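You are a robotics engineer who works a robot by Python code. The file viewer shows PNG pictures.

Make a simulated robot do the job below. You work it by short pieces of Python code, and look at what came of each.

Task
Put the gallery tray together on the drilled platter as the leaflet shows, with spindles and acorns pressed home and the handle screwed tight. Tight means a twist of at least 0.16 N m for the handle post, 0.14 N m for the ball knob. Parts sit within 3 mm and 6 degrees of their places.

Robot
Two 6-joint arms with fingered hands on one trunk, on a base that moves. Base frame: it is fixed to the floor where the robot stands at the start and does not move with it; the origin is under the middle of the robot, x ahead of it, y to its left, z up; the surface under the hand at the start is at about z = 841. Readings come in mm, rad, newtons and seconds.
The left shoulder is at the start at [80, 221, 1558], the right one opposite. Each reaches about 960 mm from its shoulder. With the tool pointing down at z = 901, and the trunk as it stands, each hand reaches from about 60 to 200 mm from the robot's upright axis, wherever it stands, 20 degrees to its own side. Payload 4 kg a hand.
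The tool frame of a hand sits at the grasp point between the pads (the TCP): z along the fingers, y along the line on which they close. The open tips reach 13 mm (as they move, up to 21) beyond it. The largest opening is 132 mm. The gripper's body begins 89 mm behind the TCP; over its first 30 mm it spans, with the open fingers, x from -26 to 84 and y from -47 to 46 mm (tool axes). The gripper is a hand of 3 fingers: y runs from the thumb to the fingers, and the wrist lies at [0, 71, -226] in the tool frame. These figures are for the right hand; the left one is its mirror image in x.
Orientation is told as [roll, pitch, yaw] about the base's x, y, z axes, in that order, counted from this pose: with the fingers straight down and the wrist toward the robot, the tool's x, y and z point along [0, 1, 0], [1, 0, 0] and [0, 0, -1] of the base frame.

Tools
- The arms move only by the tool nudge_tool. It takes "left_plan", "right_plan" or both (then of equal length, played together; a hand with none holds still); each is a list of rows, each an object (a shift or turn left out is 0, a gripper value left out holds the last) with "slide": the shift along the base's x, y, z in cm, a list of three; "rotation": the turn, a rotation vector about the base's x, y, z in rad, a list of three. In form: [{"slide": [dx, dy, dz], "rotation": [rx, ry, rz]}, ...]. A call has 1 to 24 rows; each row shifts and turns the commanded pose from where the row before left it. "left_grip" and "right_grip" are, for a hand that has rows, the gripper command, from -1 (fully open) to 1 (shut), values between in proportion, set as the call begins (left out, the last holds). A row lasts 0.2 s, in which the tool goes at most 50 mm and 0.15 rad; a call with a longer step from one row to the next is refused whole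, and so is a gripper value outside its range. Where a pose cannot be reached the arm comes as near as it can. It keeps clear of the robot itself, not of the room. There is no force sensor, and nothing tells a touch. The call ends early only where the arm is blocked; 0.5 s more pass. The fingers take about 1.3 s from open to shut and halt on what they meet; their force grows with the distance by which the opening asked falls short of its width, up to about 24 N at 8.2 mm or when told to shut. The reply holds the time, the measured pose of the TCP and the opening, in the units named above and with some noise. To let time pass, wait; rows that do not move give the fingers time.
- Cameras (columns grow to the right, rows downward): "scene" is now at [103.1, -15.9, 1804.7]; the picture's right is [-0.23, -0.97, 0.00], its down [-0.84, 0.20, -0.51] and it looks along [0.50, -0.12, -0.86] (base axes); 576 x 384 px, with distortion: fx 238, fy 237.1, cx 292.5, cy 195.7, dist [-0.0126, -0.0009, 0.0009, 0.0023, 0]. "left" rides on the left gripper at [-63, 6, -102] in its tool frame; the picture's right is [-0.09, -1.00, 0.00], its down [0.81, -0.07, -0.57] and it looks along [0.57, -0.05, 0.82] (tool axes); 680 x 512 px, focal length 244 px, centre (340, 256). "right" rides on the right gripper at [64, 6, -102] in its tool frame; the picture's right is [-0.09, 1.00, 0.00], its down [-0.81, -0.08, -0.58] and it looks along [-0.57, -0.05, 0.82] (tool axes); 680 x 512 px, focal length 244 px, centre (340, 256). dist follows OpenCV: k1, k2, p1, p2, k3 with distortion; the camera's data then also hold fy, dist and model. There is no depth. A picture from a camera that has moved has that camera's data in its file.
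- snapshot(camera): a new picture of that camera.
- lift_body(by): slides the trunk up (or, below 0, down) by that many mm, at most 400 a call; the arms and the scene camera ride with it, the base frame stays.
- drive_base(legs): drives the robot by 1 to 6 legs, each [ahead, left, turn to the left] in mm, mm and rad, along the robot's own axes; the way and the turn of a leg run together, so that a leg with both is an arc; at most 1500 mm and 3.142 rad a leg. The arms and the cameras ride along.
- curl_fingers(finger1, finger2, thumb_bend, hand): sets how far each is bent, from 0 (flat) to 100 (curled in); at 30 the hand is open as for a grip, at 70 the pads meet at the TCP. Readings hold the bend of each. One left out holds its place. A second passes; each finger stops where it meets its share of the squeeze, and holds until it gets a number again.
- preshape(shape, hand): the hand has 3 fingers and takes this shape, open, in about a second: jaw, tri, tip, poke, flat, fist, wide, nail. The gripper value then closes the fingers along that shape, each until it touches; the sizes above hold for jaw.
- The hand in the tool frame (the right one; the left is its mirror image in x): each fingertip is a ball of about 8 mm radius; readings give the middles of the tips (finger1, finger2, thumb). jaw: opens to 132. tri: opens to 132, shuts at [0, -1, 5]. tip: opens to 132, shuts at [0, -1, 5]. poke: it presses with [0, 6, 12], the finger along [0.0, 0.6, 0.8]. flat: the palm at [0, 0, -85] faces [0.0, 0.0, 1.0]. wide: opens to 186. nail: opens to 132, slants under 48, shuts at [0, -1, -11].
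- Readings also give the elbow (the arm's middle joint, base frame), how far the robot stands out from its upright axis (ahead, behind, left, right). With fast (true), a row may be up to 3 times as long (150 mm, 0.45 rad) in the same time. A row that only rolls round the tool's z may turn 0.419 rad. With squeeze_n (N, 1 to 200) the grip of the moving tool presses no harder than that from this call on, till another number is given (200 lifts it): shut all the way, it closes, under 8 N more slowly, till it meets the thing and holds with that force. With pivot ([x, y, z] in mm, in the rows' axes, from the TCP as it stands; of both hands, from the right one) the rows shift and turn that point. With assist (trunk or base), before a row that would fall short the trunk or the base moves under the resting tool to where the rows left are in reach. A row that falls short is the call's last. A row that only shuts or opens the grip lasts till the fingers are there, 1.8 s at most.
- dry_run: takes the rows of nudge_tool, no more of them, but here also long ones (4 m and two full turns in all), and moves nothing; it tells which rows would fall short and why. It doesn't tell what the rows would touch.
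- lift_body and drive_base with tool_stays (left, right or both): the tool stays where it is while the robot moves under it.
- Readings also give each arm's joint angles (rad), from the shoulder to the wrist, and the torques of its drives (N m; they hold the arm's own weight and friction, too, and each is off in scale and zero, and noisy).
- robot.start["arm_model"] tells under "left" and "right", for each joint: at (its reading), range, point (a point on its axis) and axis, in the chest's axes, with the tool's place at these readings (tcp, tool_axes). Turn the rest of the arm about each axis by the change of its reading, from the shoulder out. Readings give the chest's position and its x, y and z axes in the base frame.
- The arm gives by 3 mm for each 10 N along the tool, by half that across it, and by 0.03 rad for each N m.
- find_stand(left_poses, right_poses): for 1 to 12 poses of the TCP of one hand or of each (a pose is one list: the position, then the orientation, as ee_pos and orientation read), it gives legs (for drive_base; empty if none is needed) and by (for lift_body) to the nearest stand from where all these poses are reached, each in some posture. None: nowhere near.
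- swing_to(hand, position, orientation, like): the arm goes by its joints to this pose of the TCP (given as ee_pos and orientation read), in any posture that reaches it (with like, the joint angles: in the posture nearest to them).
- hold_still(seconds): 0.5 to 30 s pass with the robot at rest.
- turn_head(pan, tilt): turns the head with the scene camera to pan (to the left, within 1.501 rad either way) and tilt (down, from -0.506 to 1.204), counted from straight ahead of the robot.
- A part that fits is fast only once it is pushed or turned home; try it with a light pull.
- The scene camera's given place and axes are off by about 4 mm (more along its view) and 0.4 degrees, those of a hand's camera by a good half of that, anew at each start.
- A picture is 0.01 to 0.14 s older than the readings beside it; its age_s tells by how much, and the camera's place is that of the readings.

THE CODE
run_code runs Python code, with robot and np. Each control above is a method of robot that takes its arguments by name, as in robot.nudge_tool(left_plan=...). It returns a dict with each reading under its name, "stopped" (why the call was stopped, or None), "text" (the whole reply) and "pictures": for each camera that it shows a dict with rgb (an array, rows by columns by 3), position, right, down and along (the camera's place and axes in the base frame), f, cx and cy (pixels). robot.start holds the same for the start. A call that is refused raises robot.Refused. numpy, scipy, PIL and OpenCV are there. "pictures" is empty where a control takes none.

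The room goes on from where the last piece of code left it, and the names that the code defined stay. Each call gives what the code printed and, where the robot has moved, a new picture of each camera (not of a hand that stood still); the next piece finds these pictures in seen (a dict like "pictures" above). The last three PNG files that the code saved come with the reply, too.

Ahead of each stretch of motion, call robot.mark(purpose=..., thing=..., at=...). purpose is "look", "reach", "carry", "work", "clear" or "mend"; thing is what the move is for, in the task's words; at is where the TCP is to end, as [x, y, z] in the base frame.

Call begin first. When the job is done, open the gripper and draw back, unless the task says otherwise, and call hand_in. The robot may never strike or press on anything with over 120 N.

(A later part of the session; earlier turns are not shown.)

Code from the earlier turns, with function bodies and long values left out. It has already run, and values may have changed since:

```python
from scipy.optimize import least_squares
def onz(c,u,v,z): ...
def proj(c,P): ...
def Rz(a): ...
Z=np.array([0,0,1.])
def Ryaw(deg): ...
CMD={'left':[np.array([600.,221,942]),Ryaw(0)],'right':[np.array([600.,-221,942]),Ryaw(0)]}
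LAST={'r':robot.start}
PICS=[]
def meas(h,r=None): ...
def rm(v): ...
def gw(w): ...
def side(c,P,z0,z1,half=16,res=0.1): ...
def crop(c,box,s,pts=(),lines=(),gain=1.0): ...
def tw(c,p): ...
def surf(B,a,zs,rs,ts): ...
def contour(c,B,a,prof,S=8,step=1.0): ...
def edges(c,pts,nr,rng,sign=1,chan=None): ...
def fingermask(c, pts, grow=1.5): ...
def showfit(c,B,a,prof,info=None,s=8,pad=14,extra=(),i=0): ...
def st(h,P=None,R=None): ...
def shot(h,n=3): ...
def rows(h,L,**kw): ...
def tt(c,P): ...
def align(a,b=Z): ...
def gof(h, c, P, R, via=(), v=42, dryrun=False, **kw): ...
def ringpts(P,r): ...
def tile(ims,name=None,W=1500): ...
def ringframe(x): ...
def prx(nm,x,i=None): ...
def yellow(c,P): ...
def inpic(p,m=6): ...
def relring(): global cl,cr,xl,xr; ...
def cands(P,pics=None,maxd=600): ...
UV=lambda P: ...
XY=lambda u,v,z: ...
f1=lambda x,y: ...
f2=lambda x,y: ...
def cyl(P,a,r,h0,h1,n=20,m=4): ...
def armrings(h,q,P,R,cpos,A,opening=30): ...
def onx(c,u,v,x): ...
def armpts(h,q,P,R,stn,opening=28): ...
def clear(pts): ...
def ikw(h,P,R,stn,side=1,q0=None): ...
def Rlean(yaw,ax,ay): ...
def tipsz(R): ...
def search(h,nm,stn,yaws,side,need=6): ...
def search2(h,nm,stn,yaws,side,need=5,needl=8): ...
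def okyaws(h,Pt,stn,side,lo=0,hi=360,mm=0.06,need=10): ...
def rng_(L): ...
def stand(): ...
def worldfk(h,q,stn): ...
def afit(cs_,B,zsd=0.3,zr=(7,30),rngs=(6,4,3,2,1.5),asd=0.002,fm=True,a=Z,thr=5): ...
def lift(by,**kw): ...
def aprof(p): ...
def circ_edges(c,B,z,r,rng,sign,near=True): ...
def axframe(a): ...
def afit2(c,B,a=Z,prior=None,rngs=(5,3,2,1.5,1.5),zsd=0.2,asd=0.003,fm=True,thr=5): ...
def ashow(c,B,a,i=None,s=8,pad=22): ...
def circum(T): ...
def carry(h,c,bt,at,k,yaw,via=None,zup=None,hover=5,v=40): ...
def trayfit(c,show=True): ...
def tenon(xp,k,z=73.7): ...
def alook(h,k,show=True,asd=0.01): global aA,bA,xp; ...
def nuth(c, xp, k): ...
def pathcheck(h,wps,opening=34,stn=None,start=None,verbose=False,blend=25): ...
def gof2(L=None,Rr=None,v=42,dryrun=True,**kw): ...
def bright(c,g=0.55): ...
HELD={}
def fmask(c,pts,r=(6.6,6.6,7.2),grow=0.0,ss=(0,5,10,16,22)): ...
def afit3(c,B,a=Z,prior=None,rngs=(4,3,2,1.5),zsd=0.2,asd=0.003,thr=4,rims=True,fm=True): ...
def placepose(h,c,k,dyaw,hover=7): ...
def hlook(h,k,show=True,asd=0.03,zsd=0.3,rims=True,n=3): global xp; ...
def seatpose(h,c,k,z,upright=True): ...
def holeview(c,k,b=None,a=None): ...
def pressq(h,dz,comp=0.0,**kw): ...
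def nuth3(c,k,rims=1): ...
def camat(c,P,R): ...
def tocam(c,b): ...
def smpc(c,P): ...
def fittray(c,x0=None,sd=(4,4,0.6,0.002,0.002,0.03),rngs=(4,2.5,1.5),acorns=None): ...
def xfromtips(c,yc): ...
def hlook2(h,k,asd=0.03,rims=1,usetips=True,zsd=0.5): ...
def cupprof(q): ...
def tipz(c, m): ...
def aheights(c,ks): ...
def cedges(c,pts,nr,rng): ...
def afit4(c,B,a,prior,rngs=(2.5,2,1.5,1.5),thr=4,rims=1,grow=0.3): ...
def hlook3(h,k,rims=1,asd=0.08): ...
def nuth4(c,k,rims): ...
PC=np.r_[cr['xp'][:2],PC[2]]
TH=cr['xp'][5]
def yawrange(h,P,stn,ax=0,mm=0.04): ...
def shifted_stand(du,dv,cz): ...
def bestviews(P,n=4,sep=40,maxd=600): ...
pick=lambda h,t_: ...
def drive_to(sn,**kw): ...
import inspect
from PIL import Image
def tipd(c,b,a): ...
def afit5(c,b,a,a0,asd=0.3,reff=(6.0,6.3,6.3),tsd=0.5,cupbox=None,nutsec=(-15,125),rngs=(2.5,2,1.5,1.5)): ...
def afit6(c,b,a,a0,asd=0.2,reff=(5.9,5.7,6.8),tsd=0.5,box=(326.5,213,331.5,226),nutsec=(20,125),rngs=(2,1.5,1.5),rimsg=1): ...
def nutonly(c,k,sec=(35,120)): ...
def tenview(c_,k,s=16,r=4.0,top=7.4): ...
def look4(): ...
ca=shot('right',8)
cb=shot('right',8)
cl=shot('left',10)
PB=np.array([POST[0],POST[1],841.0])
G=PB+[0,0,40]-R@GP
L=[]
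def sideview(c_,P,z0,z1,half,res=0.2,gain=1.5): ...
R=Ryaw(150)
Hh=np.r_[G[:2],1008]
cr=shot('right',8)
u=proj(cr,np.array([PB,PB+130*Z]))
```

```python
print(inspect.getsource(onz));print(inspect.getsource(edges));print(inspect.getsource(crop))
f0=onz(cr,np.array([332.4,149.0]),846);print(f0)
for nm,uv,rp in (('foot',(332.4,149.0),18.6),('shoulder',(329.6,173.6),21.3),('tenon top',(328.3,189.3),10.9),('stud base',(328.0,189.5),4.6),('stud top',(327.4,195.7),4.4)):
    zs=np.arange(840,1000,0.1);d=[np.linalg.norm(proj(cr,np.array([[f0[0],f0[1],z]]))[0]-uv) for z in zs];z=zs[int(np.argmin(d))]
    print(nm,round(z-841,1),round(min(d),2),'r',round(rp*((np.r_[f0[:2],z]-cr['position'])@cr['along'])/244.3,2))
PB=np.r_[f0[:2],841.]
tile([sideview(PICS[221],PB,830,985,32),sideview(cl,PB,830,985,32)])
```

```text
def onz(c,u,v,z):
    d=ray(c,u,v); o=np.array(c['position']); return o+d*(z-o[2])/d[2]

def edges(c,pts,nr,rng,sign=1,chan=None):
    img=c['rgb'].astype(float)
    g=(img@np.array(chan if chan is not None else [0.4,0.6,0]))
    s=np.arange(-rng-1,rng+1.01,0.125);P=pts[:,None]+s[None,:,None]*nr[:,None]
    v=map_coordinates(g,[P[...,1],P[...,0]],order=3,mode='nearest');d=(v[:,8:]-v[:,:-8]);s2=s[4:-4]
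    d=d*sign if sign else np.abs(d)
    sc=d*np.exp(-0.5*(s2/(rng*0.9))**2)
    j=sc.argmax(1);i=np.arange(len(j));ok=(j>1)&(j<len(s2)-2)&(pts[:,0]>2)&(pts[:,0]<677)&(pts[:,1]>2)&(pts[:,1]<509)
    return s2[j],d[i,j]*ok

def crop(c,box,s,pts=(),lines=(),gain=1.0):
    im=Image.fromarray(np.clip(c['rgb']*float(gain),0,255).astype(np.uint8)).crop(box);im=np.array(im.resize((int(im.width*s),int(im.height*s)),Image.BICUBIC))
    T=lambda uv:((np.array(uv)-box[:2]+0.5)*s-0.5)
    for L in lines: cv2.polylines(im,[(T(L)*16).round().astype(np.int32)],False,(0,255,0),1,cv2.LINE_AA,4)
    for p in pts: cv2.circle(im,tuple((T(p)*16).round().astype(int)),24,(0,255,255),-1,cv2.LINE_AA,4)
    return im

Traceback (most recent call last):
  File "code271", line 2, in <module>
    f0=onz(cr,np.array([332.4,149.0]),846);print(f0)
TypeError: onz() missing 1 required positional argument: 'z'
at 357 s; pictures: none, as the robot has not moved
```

```python
def circedges(c,C,r,sec,rng,sign,chan=(0.3,0.6,0.1),thr=4,a=Z,n=120,fm=True):
    Q=axframe(a);t=np.linspace(0,2*np.pi,n,endpoint=False);u=np.c_[np.cos(t),np.sin(t),0*t]@Q.T
    pts=proj(c,C+r*u);tg=np.roll(pts,-1,0)-np.roll(pts,1,0);nr=np.c_[tg[:,1],-tg[:,0]];nr/=np.linalg.norm(nr,axis=1)[:,None]
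    nr*=np.sign(((proj(c,C+(r+1)*u)-pts)*nr).sum(1))[:,None]
    ang=np.degrees(np.arctan2(nr[:,0],-nr[:,1]))   # 0 = up in the picture, + to the right
    s,g=edges(c,pts,nr,rng,sign,chan);ok=(g>thr)&np.any([(ang>=lo)&(ang<=hi) for lo,hi in sec],axis=0)
    if fm: ok&=~fingermask(c,pts,1.0)
    return u[ok],(pts+s[:,None]*nr)[ok],nr[ok]
def fitcirc(c,C,r,sec,sign,free='xyr',rngs=(3,2,1.5),**kw):
    x=np.r_[C,r].astype(float);idx=['xyzr'.index(f) for f in free]
    for rng in rngs:
        u,E,N=circedges(c,x[:3],x[3],sec,rng,sign,**kw)
        def f(y): w=x.copy();w[idx]=y;return ((proj(c,w[:3]+w[3]*u)-E)*N).sum(1)
        so=least_squares(f,x[idx],loss='soft_l1',f_scale=0.3);x[idx]=so.x
    return x,dict(E=E,n=len(E),rms=float(np.sqrt(np.mean(so.fun**2))))
f0=onz(cr,332.0,148.6,846)
xf,i0=fitcirc(cr,f0,19,[(-105,105)],1);print('foot',xf,i0['n'],i0['rms'])
xs,i1=fitcirc(cr,np.r_[xf[:2],931],16.2,[(-130,-55),(65,130)],1,'xyr',chan=(0,1,-0.5));print('shoulder',xs,i1['n'],i1['rms'])
for nm,uv,rp in (('shoulder',(329.2,173.2),21.3),('tenon top',(327.9,188.9),10.9),('stud base',(327.6,189.1),4.6),('stud top',(327.0,195.3),4.4)):
    zs=np.arange(840,1000,0.1);d=[np.linalg.norm(proj(cr,np.array([[xf[0],xf[1],z]]))[0]-uv) for z in zs];z=zs[int(np.argmin(d))]
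    print(nm,round(z-841,1),round(min(d),2),'r',round(rp*((np.r_[xf[:2],z]-cr['position'])@cr['along'])/244.3,2))
PB=np.r_[xf[:2],841.]
tile([sideview(PICS[221],PB,830,985,32),sideview(cl,PB,830,985,32),crop(cr,(300,120,365,215),8,pts=np.vstack([i0['E'],i1['E']]),gain=1.5)])
```

```text
foot [ 687.9  -575.51  846.     18.86] 69 0.2170816393504598
shoulder [ 687.23 -575.33  931.     16.13] 41 0.22333495116548668
shoulder 83.9 0.04 r 16.1
tenon top 117.7 0.53 r 7.0
stud base 118.1 0.26 r 2.95
stud top 128.8 0.4 r 2.66
at 357 s; pictures: v200.png
```

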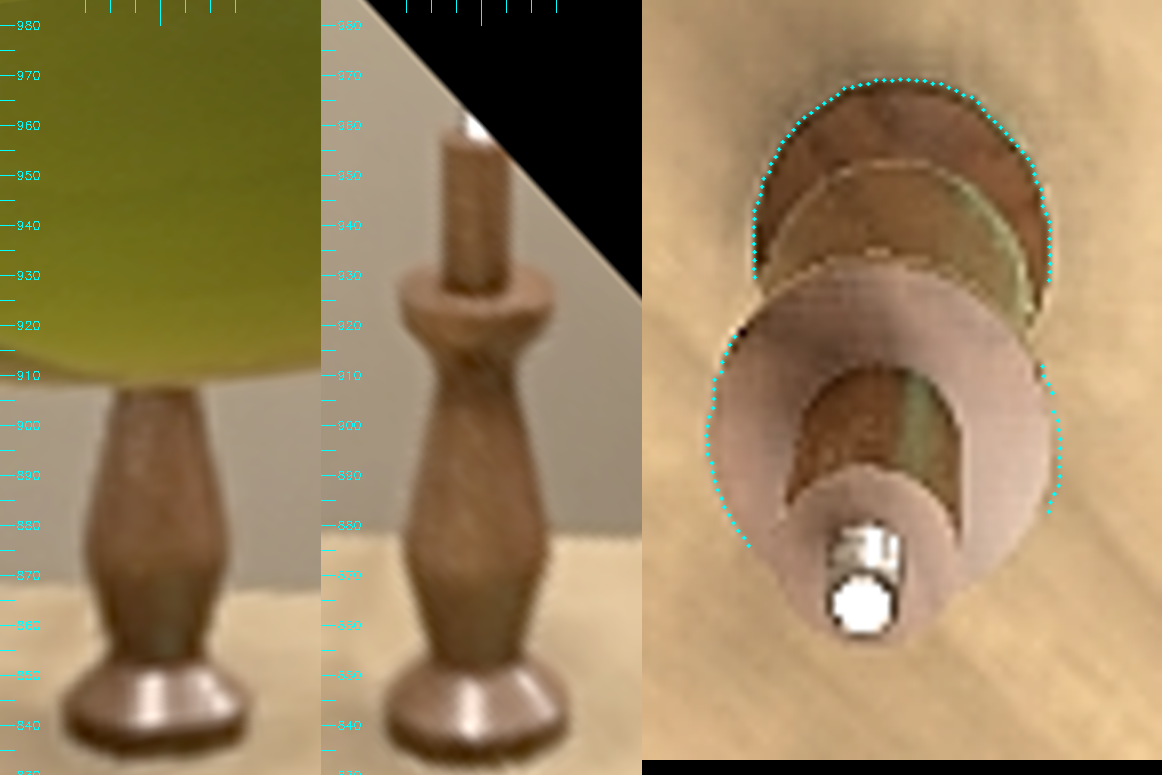

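```python
PPROF=np.array([[0,18.3],[1,18.7],[5,18.7],[15.5,9.2],[36,14.6],[48,13.0],[72,8.0],[83,15.2],[85,15.9],[87,15.7],[87.1,7.0],[118,7.0],[118.1,2.9],[129,2.9]],float)
GP=np.array([0,2.0,4.5]);G=PB+[0,0,48]-R@GP;print(G)
robot.mark(purpose='reach',thing='handle post',at=[float(x) for x in G])
gof('right',cr,G+[0,0,1.5],R,via=[(np.r_[G[:2],975],R)],v=32,dryrun=True);st('right',G,R)
cr=shot('right',8)
xf,i0=fitcirc(cr,PB+5*Z,18.8,[(-100,100)],1,'xy');print('foot',xf,xf[:3]-PB,i0['n'],i0['rms'],'axis in tool',tt(cr,np.r_[xf[:2],889]),'stud top in tool',tt(cr,PB+129*Z))
Image.fromarray(np.asarray(crop(cr,(250,150,430,450),3.4,pts=i0['E'],lines=[contour(cr,PB,Z,PPROF)[0]],gain=1.5))).save('a.png')
```

```text
[ 689.63 -576.51  893.5 ]
t=359.0 right [ 690.  -575.9  893.4] aim-off [-1.3  -4.68  2.16] w=50.2 miss [ 0.37  0.61 -0.1 ] rot [-4.1 -1.1  2. ] tips [[12.0, 32.9, 5.9], [-11.4, 32.8, 5.5], [-0.2, -34.0, 4.2]]
foot [ 687.5 -575.3  846.    18.8] [-0.4   0.21  5.  ] 64 0.8192085126988957 axis in tool [0.78 3.12 4.77] stud top in tool [  0.93   2.49 -76.23]
at 359 s; pictures: scene, right, a.png
```

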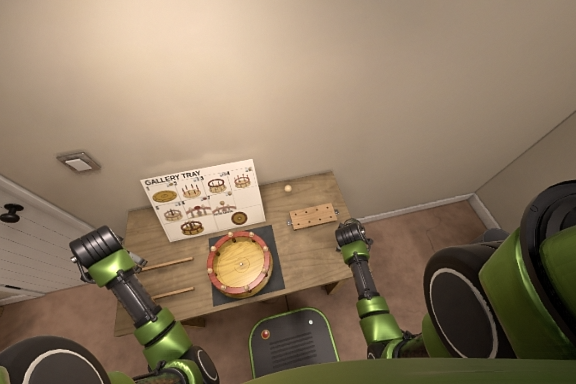

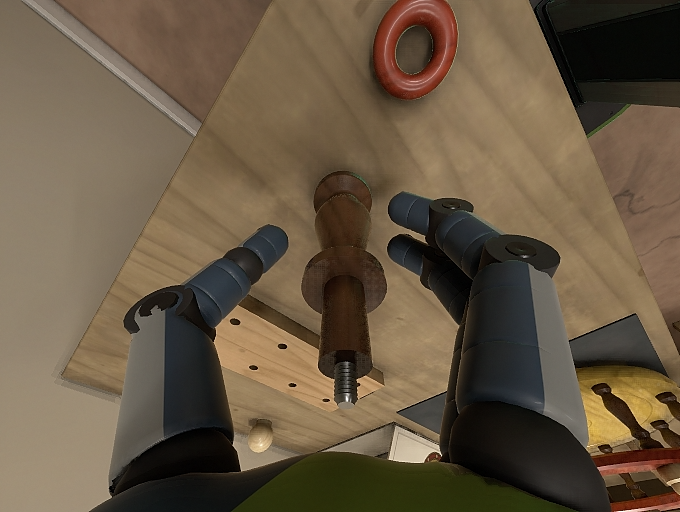

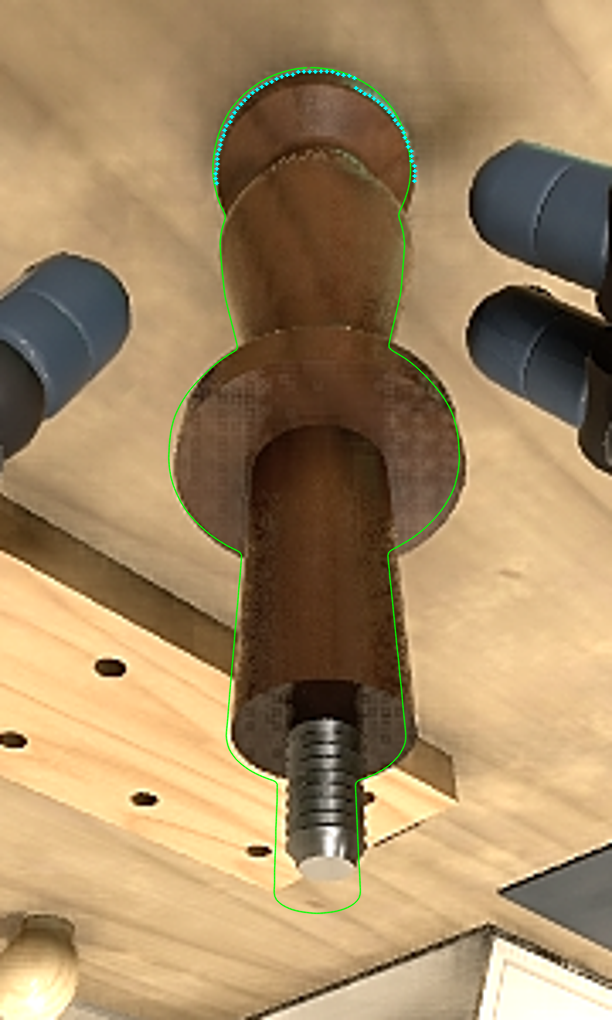

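```python
PPROF=np.array([[0,18.0],[0.7,18.4],[5,18.5],[15.5,9.2],[36,14.6],[48,13.2],[72,8.0],[83,15.5],[84,15.9],[87,15.9],[87.1,7.0],[118,7.0],[118.1,2.7],[125,2.7],[126.5,1.9]],float)
def pfit(c,B,a,prior,prof=None,rngs=(4,3,2,1.5),thr=5):
    prof=PPROF if prof is None else prof;B=np.array(B,float);a=np.array(a,float)
    for rng in rngs:
        Q=axframe(a);pts,nr,zs,rs,ts=contour(c,B,a,prof,S=4,step=1.5);s,g=edges(c,pts,nr,rng,1,(0.2,0.8,0));E=pts+s[:,None]*nr
        qi=smpc(c,E-2.5*nr);qo=smpc(c,E+2.5*nr)
        ok=(g>thr)&(zs<118.05)&(qi[:,0]>1.12*qi[:,2])&(qo[:,1]>qi[:,1]+10)&~(fingermask(c,pts,1.0)&(zs<70))
        loc=(surf(B,a,zs,rs,ts)[ok]-B)@Q;E=E[ok];N=nr[ok]
        def pose(x): R_=rm([x[3]/60,x[4]/60,0]);return B+x[:3],R_@a,R_@Q
        def f(x):
            b,aa,Q2=pose(x);e=(((proj(c,b+loc@Q2.T)-E)*N).sum(1)+x[5])/(0.7 if rng<=2 else 1.5)
            return np.r_[np.sign(e)*np.sqrt(np.log1p(2*e*e)/2),x[5]/0.15,prior(b,aa)]
        so=least_squares(f,np.zeros(6));B,a,_=pose(so.x)
    res=((proj(c,B+loc@pose(so.x)[2].T)-E)*N).sum(1)
    return B,a,dict(n=len(E),rms=float(np.sqrt(np.mean(so.fun[:len(E)]**2))*0.7),E=[E],res=res,z=zs[ok],N=N,loc=loc,sd=np.sqrt(np.diag(np.linalg.pinv(so.jac.T@so.jac))))
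B,a,i=pfit(cr,PB+[-0.4,0.2,0],Z,lambda b,a:np.r_[(b[2]-841)/0.05,a[:2]/0.002]);print(B,a,i['n'],i['rms'])
for lo,hi in ((0,3),(3,8),(20,40),(40,48),(48,60),(60,75),(80,85),(85,88),(88,105),(105,117),(117,119)):
    m=(i['z']>=lo)&(i['z']<hi)
    for nm,mm in (('up',i['N'][:,1]<-0.7),('left',i['N'][:,0]<-0.7),('right',i['N'][:,0]>0.7),('down',i['N'][:,1]>0.7)):
        if (m&mm).sum()>2: print(lo,hi,nm,(m&mm).sum(),round(float(np.median(i['res'][m&mm])),2),end=' | ')
    print()
Image.fromarray(np.asarray(showfit(cr,B,a,PPROF,i,4,10))).save('a.png');cP=cr;print(tt(cr,B+48*Z))
```

```text
[ 687.69 -574.82  840.98] [-0. -0.  1.] 305 0.45129290665457494
0 3 up 24 -0.2 | 0 3 left 7 -0.23 | 0 3 right 5 0.99 | 
3 8 left 16 -0.36 | 3 8 right 14 -0.82 | 
20 40 left 9 -0.97 | 20 40 right 9 -0.74 | 
40 48 left 6 -0.41 | 40 48 right 6 -0.12 | 
48 60 left 10 0.52 | 48 60 right 11 0.34 | 

80 85 up 13 -0.61 | 80 85 left 10 0.01 | 80 85 right 9 0.17 | 
85 88 left 20 -0.13 | 85 88 right 23 -0.11 | 85 88 down 17 -1.35 | 
88 105 left 10 -1.0 | 88 105 right 9 -0.6 | 
105 117 left 21 -0.61 | 105 117 right 22 -0.68 | 
117 119 left 9 -1.02 | 117 119 right 8 -0.49 | 117 119 down 16 0.39 | 
[0.28 3.19 4.79]
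at 359 s; pictures: a.png
```

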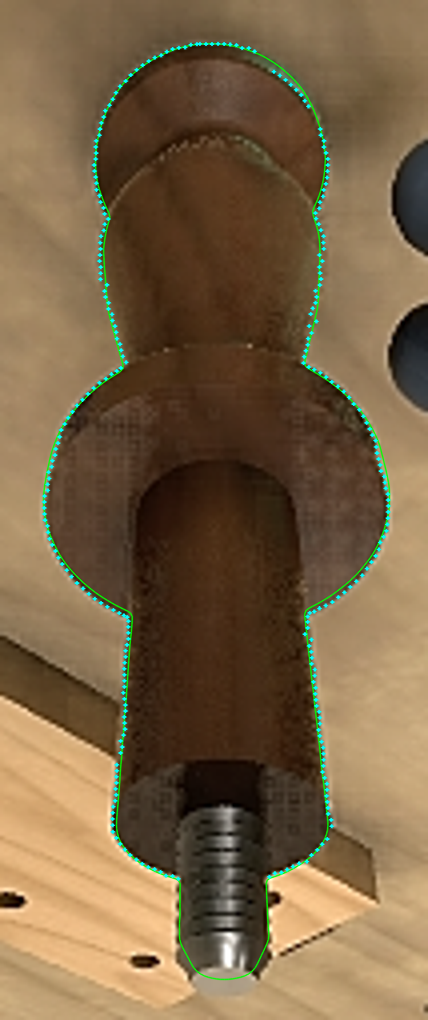

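```python
PPROF=np.array([[0,18.1],[0.7,18.55],[5,18.8],[15.5,9.2],[36,15.05],[48,13.1],[72,8.0],[82.7,15.6],[83.7,15.9],[87.6,15.9],[87.7,7.25],[117.9,7.2],[118.0,2.8],[125.5,2.8],[127.5,1.9]],float)
B,a,i=pfit(cP,B,Z,lambda b,a:np.r_[(b[2]-841)/0.05,a[:2]/0.002]);PB=B.copy();print(B,i['n'],i['rms'],tt(cP,B+48*Z))
d=cr['tR']@np.array([0.2,0.8,0])
rows('right',[tuple(d)],right_grip=gw(40))
rows('right',[(0,0,0)],right_grip=1,squeeze_n=14);st('right')
cr=shot('right',6)
B,a,i=pfit(cr,PB,Z,lambda b,a:np.r_[(b[2]-841)/0.3,a[:2]/0.05]);print(B-PB,a,i['n'],i['rms'],'base',tt(cr,B),'mid',tt(cr,B+48*a),tipz(cr,0),i['sd'])
Image.fromarray(np.asarray(showfit(cr,B,a,PPROF,i,4,20))).save('a.png')
```

```text
[ 687.63 -574.83  840.96] 306 0.35812117634545293 [0.31 3.23 4.8 ]
t=361.7 right [ 690.  -575.9  893.3] aim-off [-0.51 -4.9   2.07] w=18.7 tips [[11.9, 15.2, 5.2], [-12.1, 17.2, 5.3], [0.0, -17.7, 3.5]]
[ 1.64 -0.69  0.01] [-0.01  0.01  1.  ] 239 0.3241031293530352 base [ 0.02  1.59 52.7 ] mid [0.08 2.04 4.7 ] 18.909023945249388 [0.11 0.12 0.15 0.1  0.09 0.1 ]
at 362 s; pictures: scene, right, a.png
```

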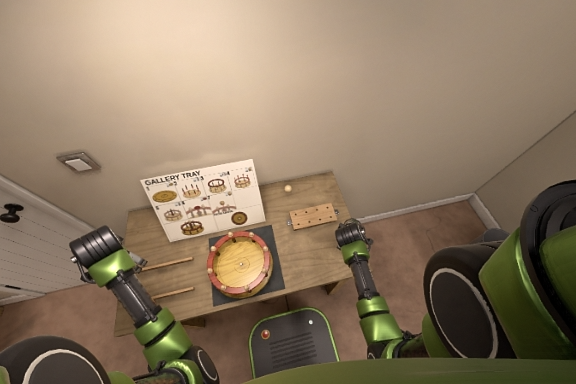

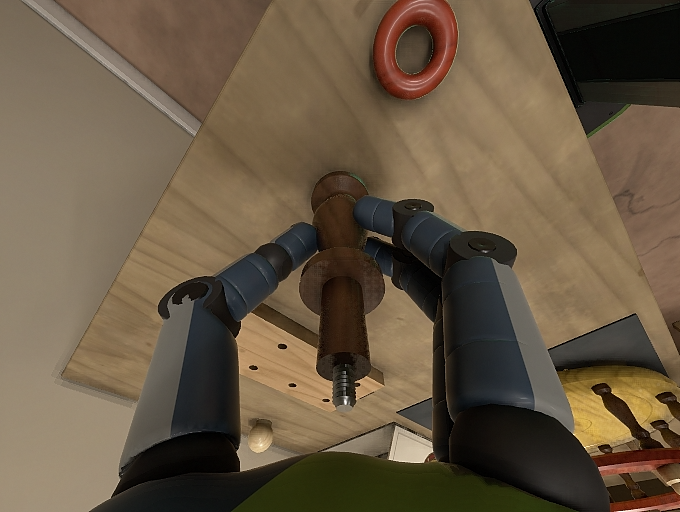

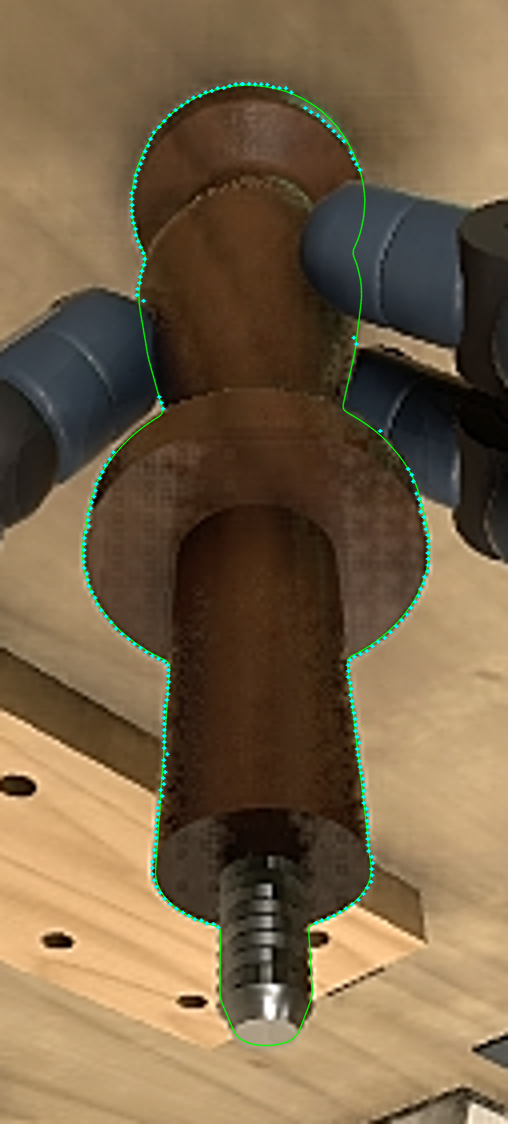

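```python
HELD['right']=(tt(cr,B),cr['tR'].T@a);print(HELD['right'])
def cen(xp,z=0): C0,R0=ringframe(xp);return C0+z*R0[:,2]
C=cen(ca['xp']);print(C,cen(cb['xp']),cen(cl['xp']))
def studview(c_,h=11,r=3):
    C=cen(c_['xp']);u=proj(c_,(C+5*Z)[None])[0].round().astype(int)
    return crop(c_,(u[0]-20,u[1]-20,u[0]+20,u[1]+20),14,lines=[proj(c_,ringpts(C,r)),proj(c_,ringpts(C+h*Z,r))],gain=1.0)
tile([studview(ca),sideview(ca,cen(ca['xp']),850,885,16,0.06,1.1)])
bt,at=HELD['right']
for yaw in (216,220,224):
    R=Ryaw(yaw);R=align(R@at)@R;P=np.r_[PC[:2],PC[2]+22]-R@bt;p0=cr['tp']
    via=[(p0+[0,0,30],cr['tR']),(np.r_[p0[:2]+(P-p0)[:2]*0.55,1035],Ryaw(150+(yaw-150)*0.55)),(np.r_[p0[:2]+(P-p0)[:2]*0.95,1035],Ryaw(yaw-3)),(P+[0,0,50],R)]
    print(yaw,P);pathcheck('right',via+[(P,R)],20)
```

```text
(array([ 0.02,  1.59, 52.7 ]), array([ 0.  ,  0.01, -1.  ]))
[ 626.71 -156.86  861.01] [ 626.09 -157.11  860.6 ] [ 627.27 -157.61  861.47]
216 [ 628.76 -156.29  935.84]
margin 0.37 wall 319 leaflet 167 over ring 95 | at end [  0.4 318.8 166.6 118.9]
220 [ 628.66 -156.18  935.84]
margin 0.29 wall 320 leaflet 167 over ring 95 | at end [  0.4 320.1 167.4 118.9]
224 [ 628.56 -156.08  935.84]
margin 0.20 wall 321 leaflet 168 over ring 95 | at end [  0.3 321.2 168.4 118.9]
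at 362 s; pictures: v201.png
```

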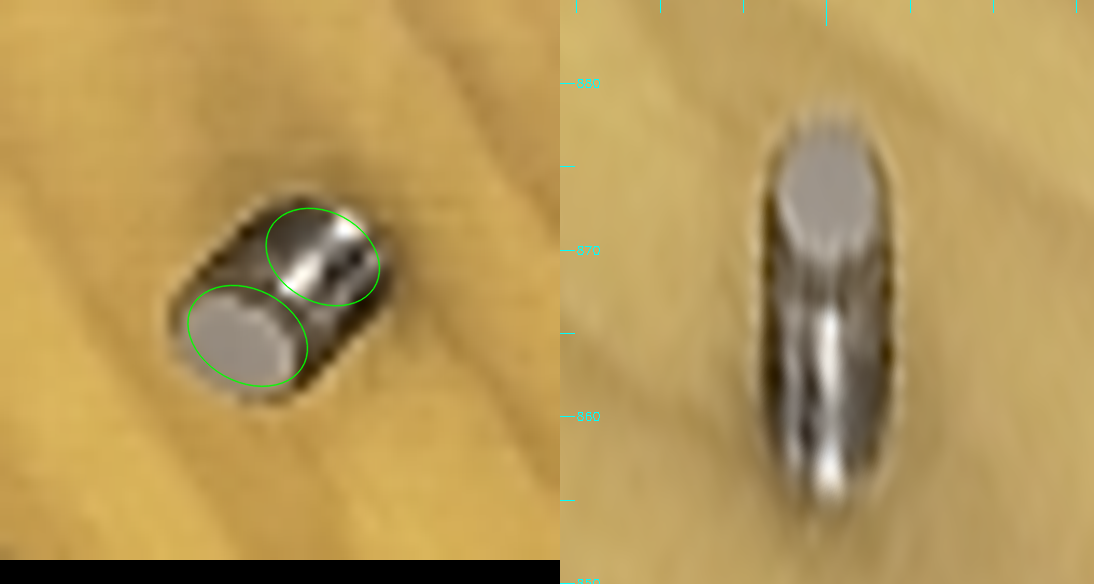

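```python
yaw=222;R=Ryaw(yaw);R=align(R@at)@R;P=np.r_[PC[:2],PC[2]+23]-R@bt;p0=cr['tp']
via=[(p0+[0,0,30],cr['tR']),(np.r_[p0[:2]+(P-p0)[:2]*0.55,1035],Ryaw(150+(yaw-150)*0.55)),(np.r_[p0[:2]+(P-p0)[:2]*0.95,1035],Ryaw(yaw-3)),(P+[0,0,50],R)]
robot.mark(purpose='carry',thing='handle post',at=[float(x) for x in P-[0,0,12]])
gof('right',cr,P,R,via=via,dryrun=True);st('right',P,R)
def plook(n=6,zsd=2.0,asd=0.08,show=True,rngs=(4,3,2,1.5)):
    c=shot('right',n);xp,it=fittray(c);c['xp']=xp;bt,at=HELD['right'];prx('tray',xp-np.r_[PC,0,0,TH]);C=cen(xp);tq=LAST['r']['right_joint torques']
    m0=bt+48*at;a0=c['tR']@at
    b,a,i=pfit(c,tw(c,bt),a0,lambda b,a:np.r_[(tt(c,b+48*a)-m0)/[0.7,2,zsd],(a-a0)/asd],rngs=rngs);c.update(b=b,a=a)
    print('axis',(a[:2]*1000).round(0),'base',tt(c,b),'mid',tt(c,b+48*a),i['n'],round(i['rms'],3),'\n base-seat',b-C,'by grip',tw(c,bt)-C,'tq',tq,'R',round(tipz(c,0),2))
    if show: Image.fromarray(np.asarray(showfit(c,b,a,PPROF,i,3.5,30,extra=[proj(c,ringpts(C,18.5)),proj(c,ringpts(C+12*Z,3))]))).save('a.png')
    return c
cr=plook()
```

```text
t=365.3 right [ 625.2 -155.3  935.8] aim-off [-3.3  -4.32  1.4 ] w=17.9 miss [-3.41  0.83 -1.04] rot [ 2.6  1.9 -1.5] tips [[11.9, 15.2, 5.2], [-12.1, 17.2, 5.3], [0.1, -17.3, 3.4]]
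tray [-1.41  0.17  0.04] tilt [-2.1 -0.3] turn -0.16
axis [ 16. -20.] base [-1.61  1.56 52.47] mid [-0.5   2.11  4.49] 221 0.295 
 base-seat [-2.34  2.28 22.41] by grip [-1.26  1.05 22.18] tq [1.38, 12.56, -1.9, 5.29, -0.15, 0.38, 0.22] R 18.73
at 365 s; pictures: scene, right, a.png
```

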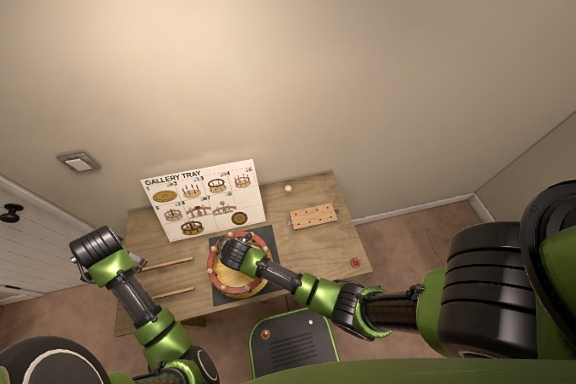

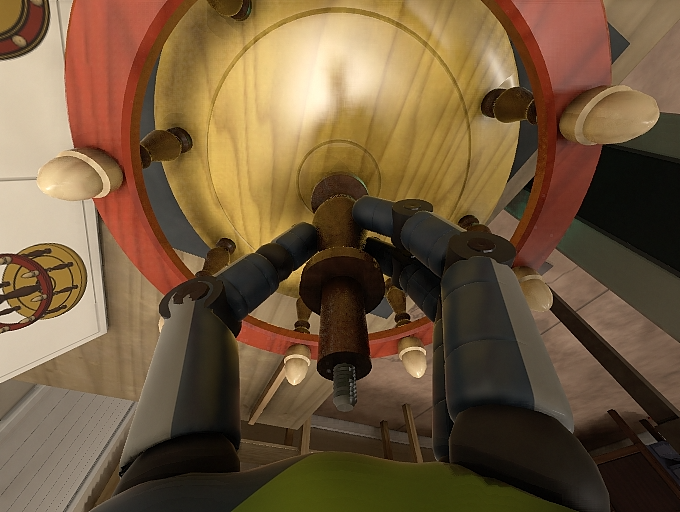

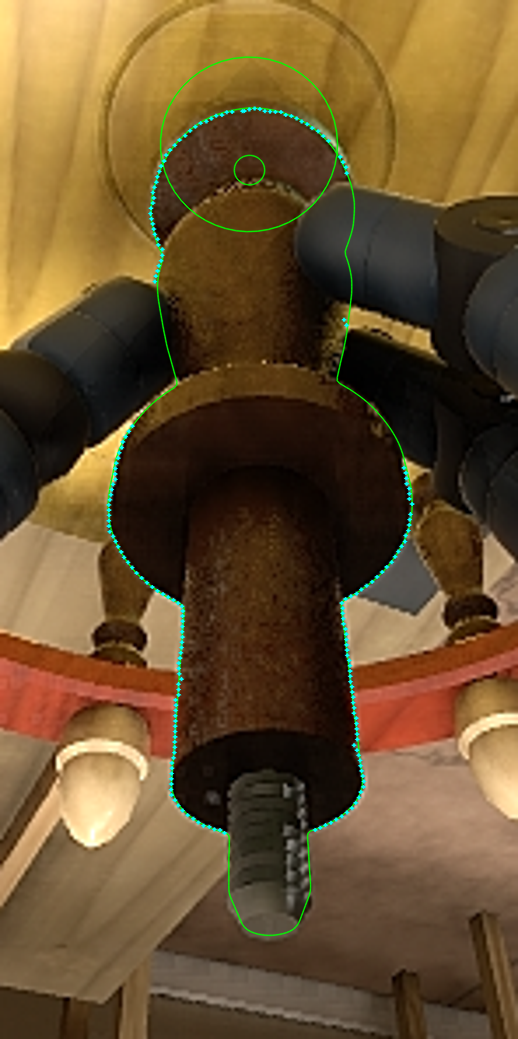

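```python
def ppose(c,z,off=(0,0),upright=True):
    bt,at=HELD['right'];R=align(c['tR']@at)@c['tR'] if upright else c['tR'];return cen(c['xp'],z)+[off[0],off[1],0]-R@bt,R
HELD['right']=(tt(cr,cr['b']),cr['tR'].T@cr['a'])
P,R=ppose(cr,15.5,(-0.3,0.3));gof('right',cr,P,R);st('right',P,R);cr=plook()
```

```text
t=366.3 right [ 628.9 -156.   930.4] aim-off [-0.81 -4.14  2.89] w=17.9 miss [ 1.62 -0.06  1.23] rot [ 0.6 -5.2 -0.8] tips [[11.9, 15.2, 5.2], [-12.1, 17.2, 5.3], [0.1, -17.3, 3.4]]
tray [-0.73  0.07  0.19] tilt [-1.8  0.4] turn -0.11
axis [-5. -1.] base [-1.55  1.56 52.48] mid [-0.48  2.1   4.49] 220 0.294 
 base-seat [ 0.93  0.52 16.02] by grip [ 0.88  0.56 16.02] tq [0.39, 14.89, -1.73, 6.43, -0.1, 0.15, 0.2] R 18.73
at 366 s; pictures: scene, right, a.png
```

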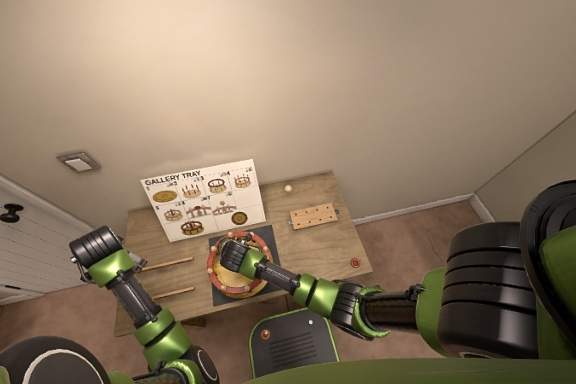

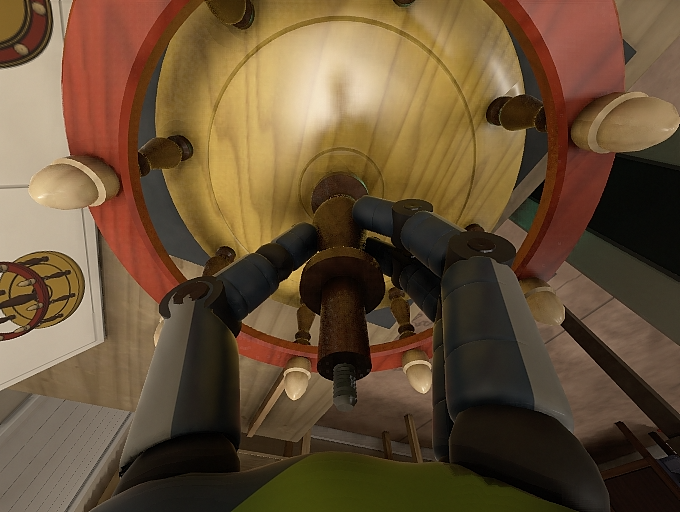

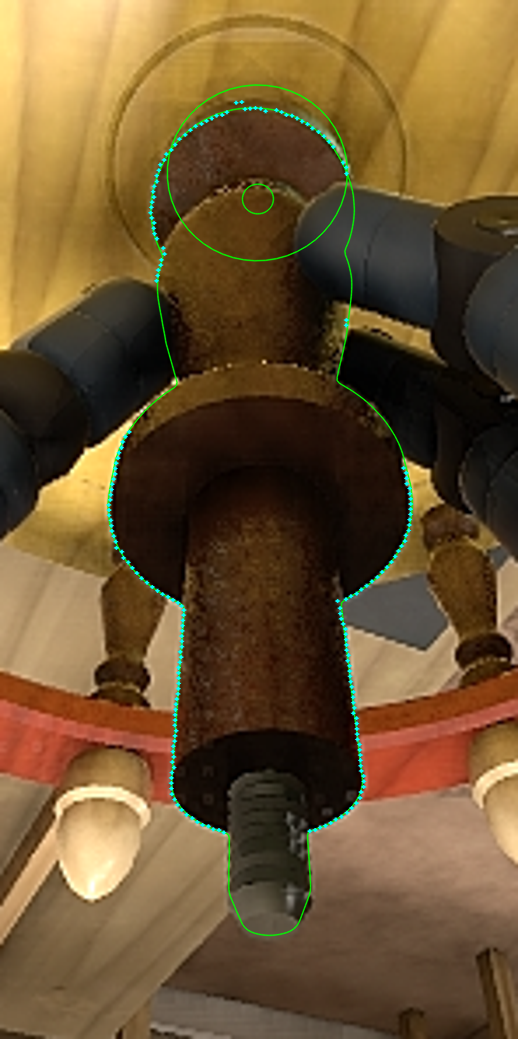

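```python
rows('right',[(-0.55,-0.35,-1.5),(0,0,-2.8),(0,0,-2.7)]);st('right');cr=plook()
```

```text
t=367.4 right [ 628.6 -157.   922.2] aim-off [-0.56 -4.79  1.69] w=18.0 tips [[11.9, 15.2, 5.2], [-12.1, 17.2, 5.3], [0.1, -17.3, 3.4]]
tray [-0.36 -0.26 -0.05] tilt [-2.1  0.6] turn -0.14
axis [ 1. -5.] base [-1.52  1.71 52.61] mid [-0.1   2.16  4.63] 211 0.338 
 base-seat [ 1.03 -0.63  8.74] by grip [ 1.07 -0.46  8.87] tq [1.05, 13.43, -1.53, 6.41, -0.31, 0.16, 0.13] R 18.73
at 367 s; pictures: scene, right, a.png
```

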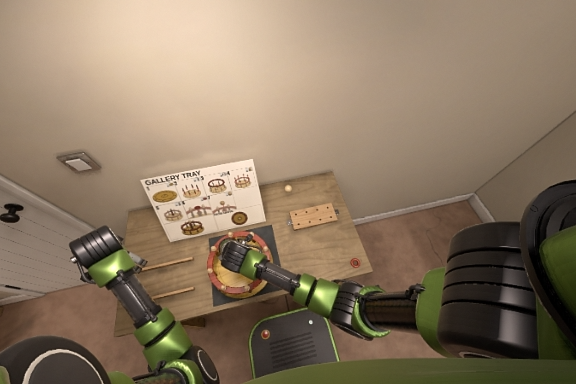

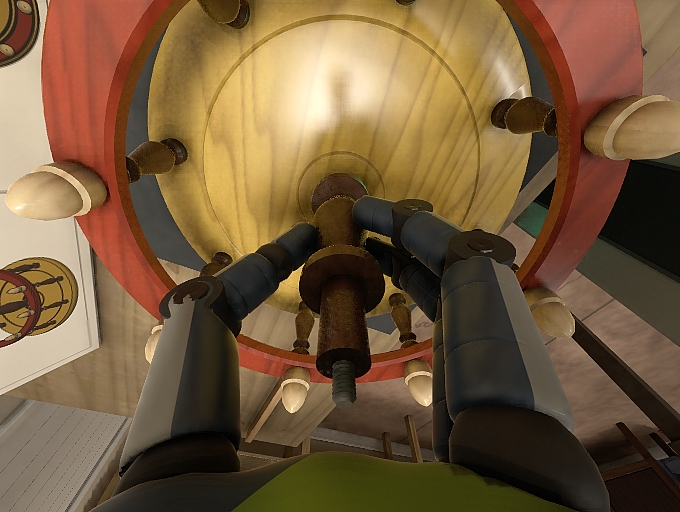

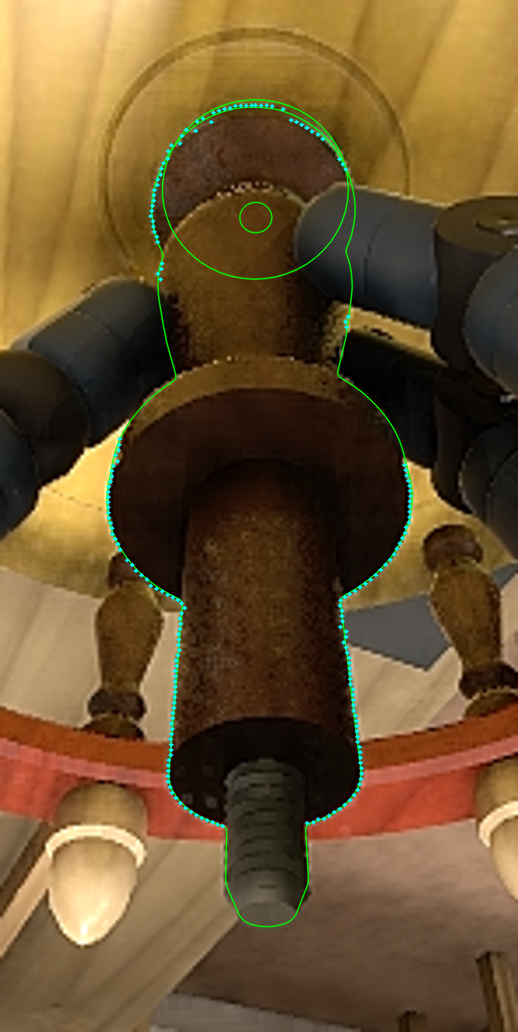

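```python
HELD['right']=(tt(cr,cr['b']),cr['tR'].T@cr['a'])
rows('right',[(-0.4,0.3,-2.0),(0,0,-2.0)]);st('right');cr=plook()
```

```text
t=368.1 right [ 627.2 -156.   920.7] aim-off [-1.56 -4.09  4.19] w=18.0 tips [[11.9, 15.2, 5.2], [-12.1, 17.2, 5.3], [0.1, -17.3, 3.4]]
tray [-1.77  0.6   0.39] tilt [-1.9  0.8] turn -0.15
axis [ 3. -1.] base [-1.23  1.96 52.65] mid [0.11 2.28 4.67] 212 0.348 
 base-seat [ 0.69 -0.34  6.28] by grip [0.68 0.04 6.31] tq [0.3, 14.13, -1.31, 5.38, 0.06, 0.32, 0.28] R 18.73
at 368 s; pictures: scene, a.png
```

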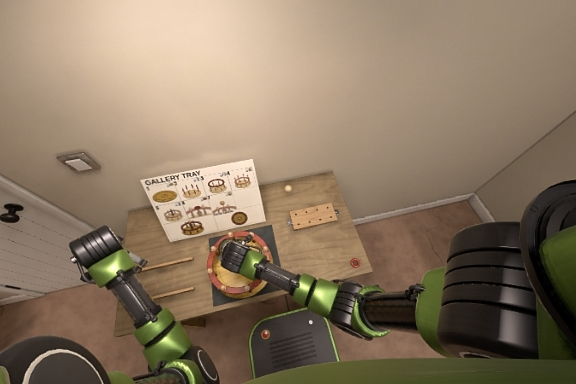

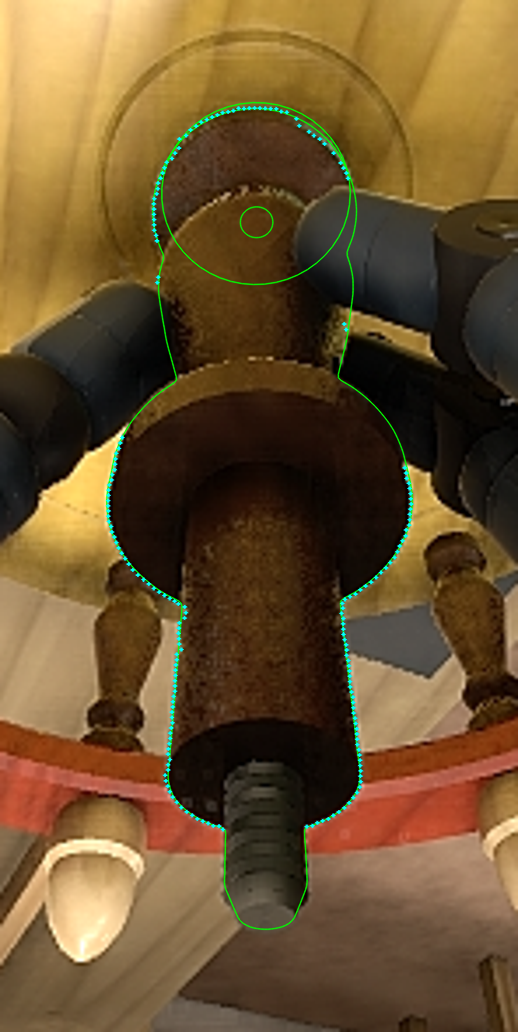

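```python
def turn(h,deg,piv_tool,dz=0.0,step=0.148,dxy=(0,0),ease=True,**kw):
    # turn about the vertical through a point that rides with the tool
    P0,R0=CMD[h][0].copy(),CMD[h][1].copy();Rm_=meas(h)[1];pv=Rm_@np.array(piv_tool,float);A=np.radians(deg)
    n=max(1,int(np.ceil(abs(A)/step+(0.9 if ease else 0))));w=np.ones(n)
    if ease and n>=3: w[0]=0.55;w[-1]=0.55
    t=np.r_[0,np.cumsum(w)/w.sum()];L=[]
    fz=dz if callable(dz) else (lambda s:dz*s)
    pos=[pv-Rz(A*s)@pv+[dxy[0]*s,dxy[1]*s,fz(s)] for s in t]
    for k in range(n): L.append(tuple(pos[k+1]-pos[k])+(0,0,A*(t[k+1]-t[k])))
    return rows(h,L,**kw)
def yawof(h): R_=meas(h)[1];return float(np.degrees(np.arctan2(R_[1,1],R_[0,1])))
robot.mark(purpose='work',thing='handle post',at=[float(x) for x in cr['tp']-[0,0,6]])
turn('right',-120,HELD['right'][0]+48*HELD['right'][1],dz=lambda s:-1.5*min(1,s*5)-0.5*s);st('right');cr=plook();print(yawof('right'),LAST['r']['right_joint angles'])
```

```text
t=372.0 right [ 626.8 -158.9  919.5] aim-off [-0.82 -3.37  4.99] w=18.4 tips [[11.9, 15.2, 5.2], [-12.1, 17.2, 5.3], [0.1, -17.3, 3.4]]
tray [-0.52  0.84  0.76] tilt [0.8 1. ] turn -0.15
axis [6. 0.] base [-1.06  1.86 52.54] mid [-0.25  2.17  4.55] 210 0.346 
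 base-seat [-0.69 -0.04  5.5 ] by grip [-0.21 -0.1   5.42] tq [2.05, 16.93, -1.59, 3.61, -0.03, -0.19, 0.26] R 18.73
101.87189597426037 [-0.915, 0.45, 0.0, 0.883, -0.417, -1.888, -0.7]
at 372 s; pictures: scene, right, a.png
```

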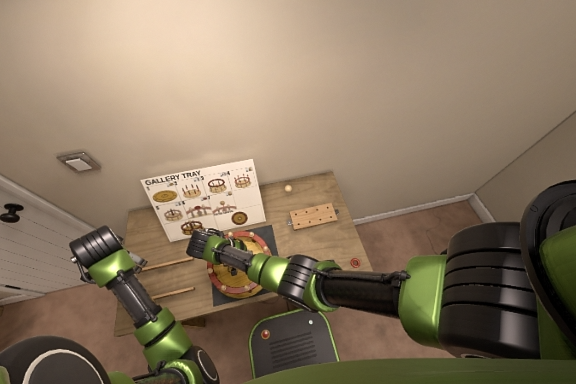

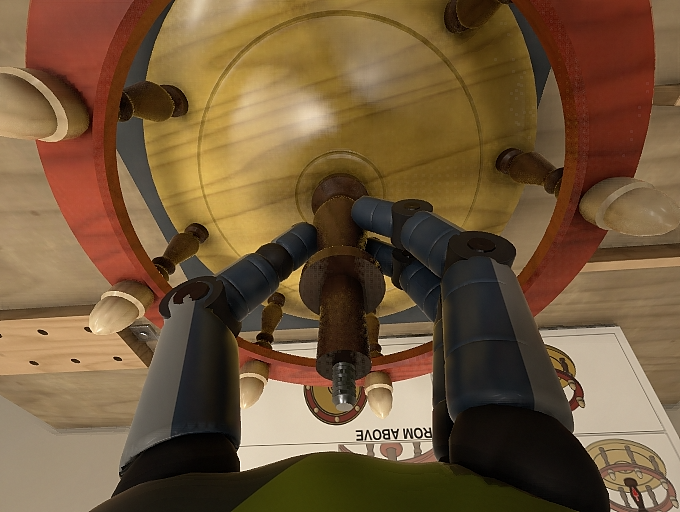

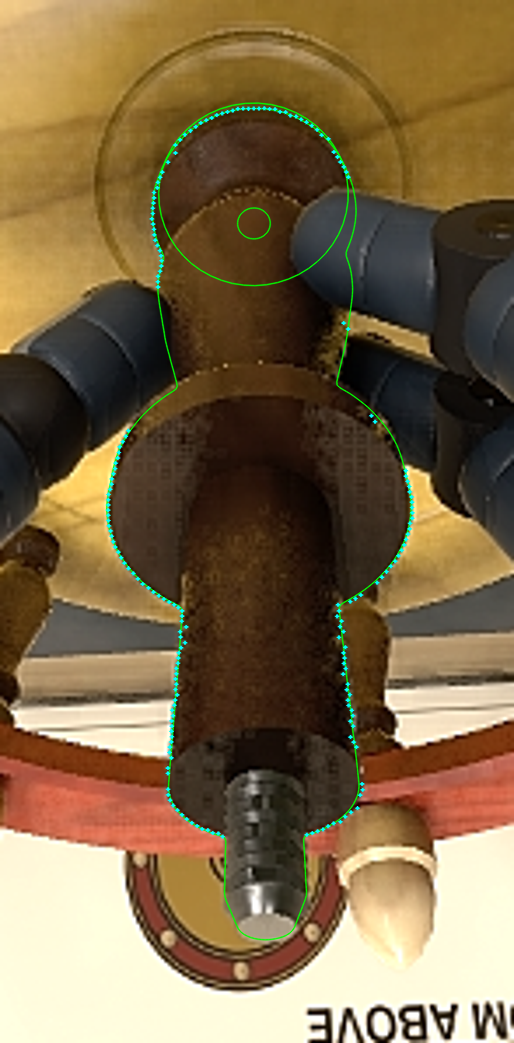

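```python
HELD['right']=(tt(cr,cr['b']),cr['tR'].T@cr['a']);pv=HELD['right'][0]+48*HELD['right'][1]
try: turn('right',-205,pv,dz=-0.8,step=0.156)
except robot.Refused as e: print('refused',e);turn('right',-196,pv,dz=-0.8,step=0.1485)
st('right');cr=plook();print(yawof('right'),LAST['r']['right_joint angles'])
```

```text
t=377.5 right [ 627.7 -156.1  920.3] aim-off [-0.25 -4.87  6.59] w=18.4 tips [[11.9, 15.2, 5.2], [-12.1, 17.2, 5.3], [0.1, -17.3, 3.4]]
tray [-0.42 -0.58  0.59] tilt [-1.4 -0.2] turn 0.0
axis [0. 1.] base [-1.22  2.08 52.73] mid [-0.03  2.31  4.75] 219 0.337 
 base-seat [1.07 0.09 5.14] by grip [1.27 0.27 5.33] tq [0.61, 12.93, -1.31, 5.43, 0.26, -0.01, 0.33] R 18.73
-102.84592422598277 [-0.794, 0.072, 0.0, 1.412, 0.284, -0.838, 2.648]
at 377 s; pictures: scene, right, a.png
```

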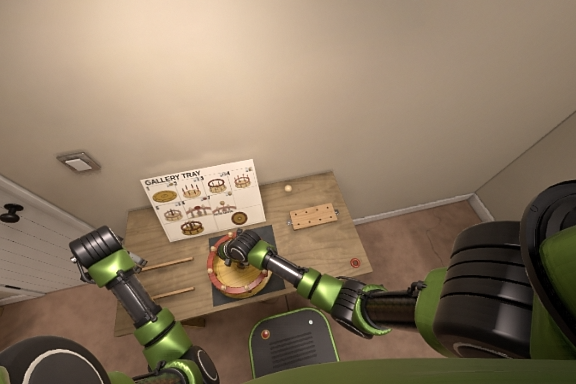

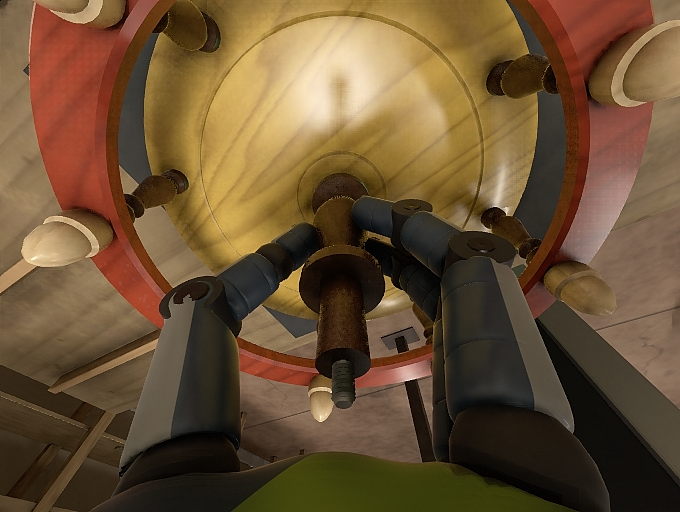

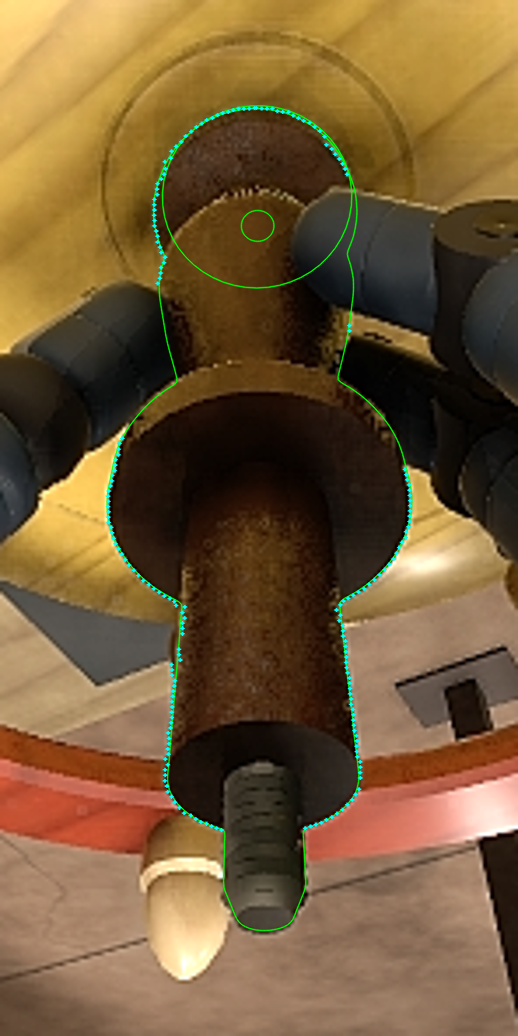

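```python
HELD['right']=(tt(cr,cr['b']),cr['tR'].T@cr['a']);pv=np.array([0,2.1,4.7])
def turnrows(h,deg,piv_tool,dz=0.0,n=23,dxy=(0,0),drot=(0,0,0),e0=0.5,e1=0.5):
    Rm_=meas(h)[1];pv=Rm_@np.array(piv_tool,float);A=np.radians(deg);w=np.ones(n);w[0]=e0;w[-1]=e1
    t=np.r_[0,np.cumsum(w)/w.sum()];fz=dz if callable(dz) else (lambda s:dz*s)
    pos=[pv-Rz(A*s)@pv+[dxy[0]*s,dxy[1]*s,fz(s)] for s in t]
    return [tuple(pos[k+1]-pos[k])+(0,0,A*(t[k+1]-t[k])) for k in range(n)]
L=[(0,0,2.0)]+turnrows('right',325,pv,n=19)
rows('right',L,right_grip=gw(42));st('right');cr=plook(zsd=4);print(yawof('right'),LAST['r']['right_joint angles'])
```

```text
t=382.1 right [ 628.4 -156.3  920. ] aim-off [-0.69 -4.49  4.29] w=42.5 tips [[11.1, 28.7, 4.5], [-12.8, 30.2, 4.7], [-0.1, -30.3, 4.0]]
tray [-0.82 -0.1   0.3 ] tilt [-1.6 -0.2] turn -0.05
axis [ 3. -5.] base [-1.33  2.25 53.04] mid [0.32 2.67 5.07] 282 0.363 
 base-seat [ 0.76 -0.18  5.39] by grip [ 0.96 -0.14  5.7 ] tq [1.4, 12.76, -1.52, 5.93, -0.04, 0.23, 0.1] R 30.9
-137.6817581699368 [-0.895, 0.082, 0.0, 1.403, -0.319, -0.853, -2.674]
at 382 s; pictures: scene, right, a.png
```

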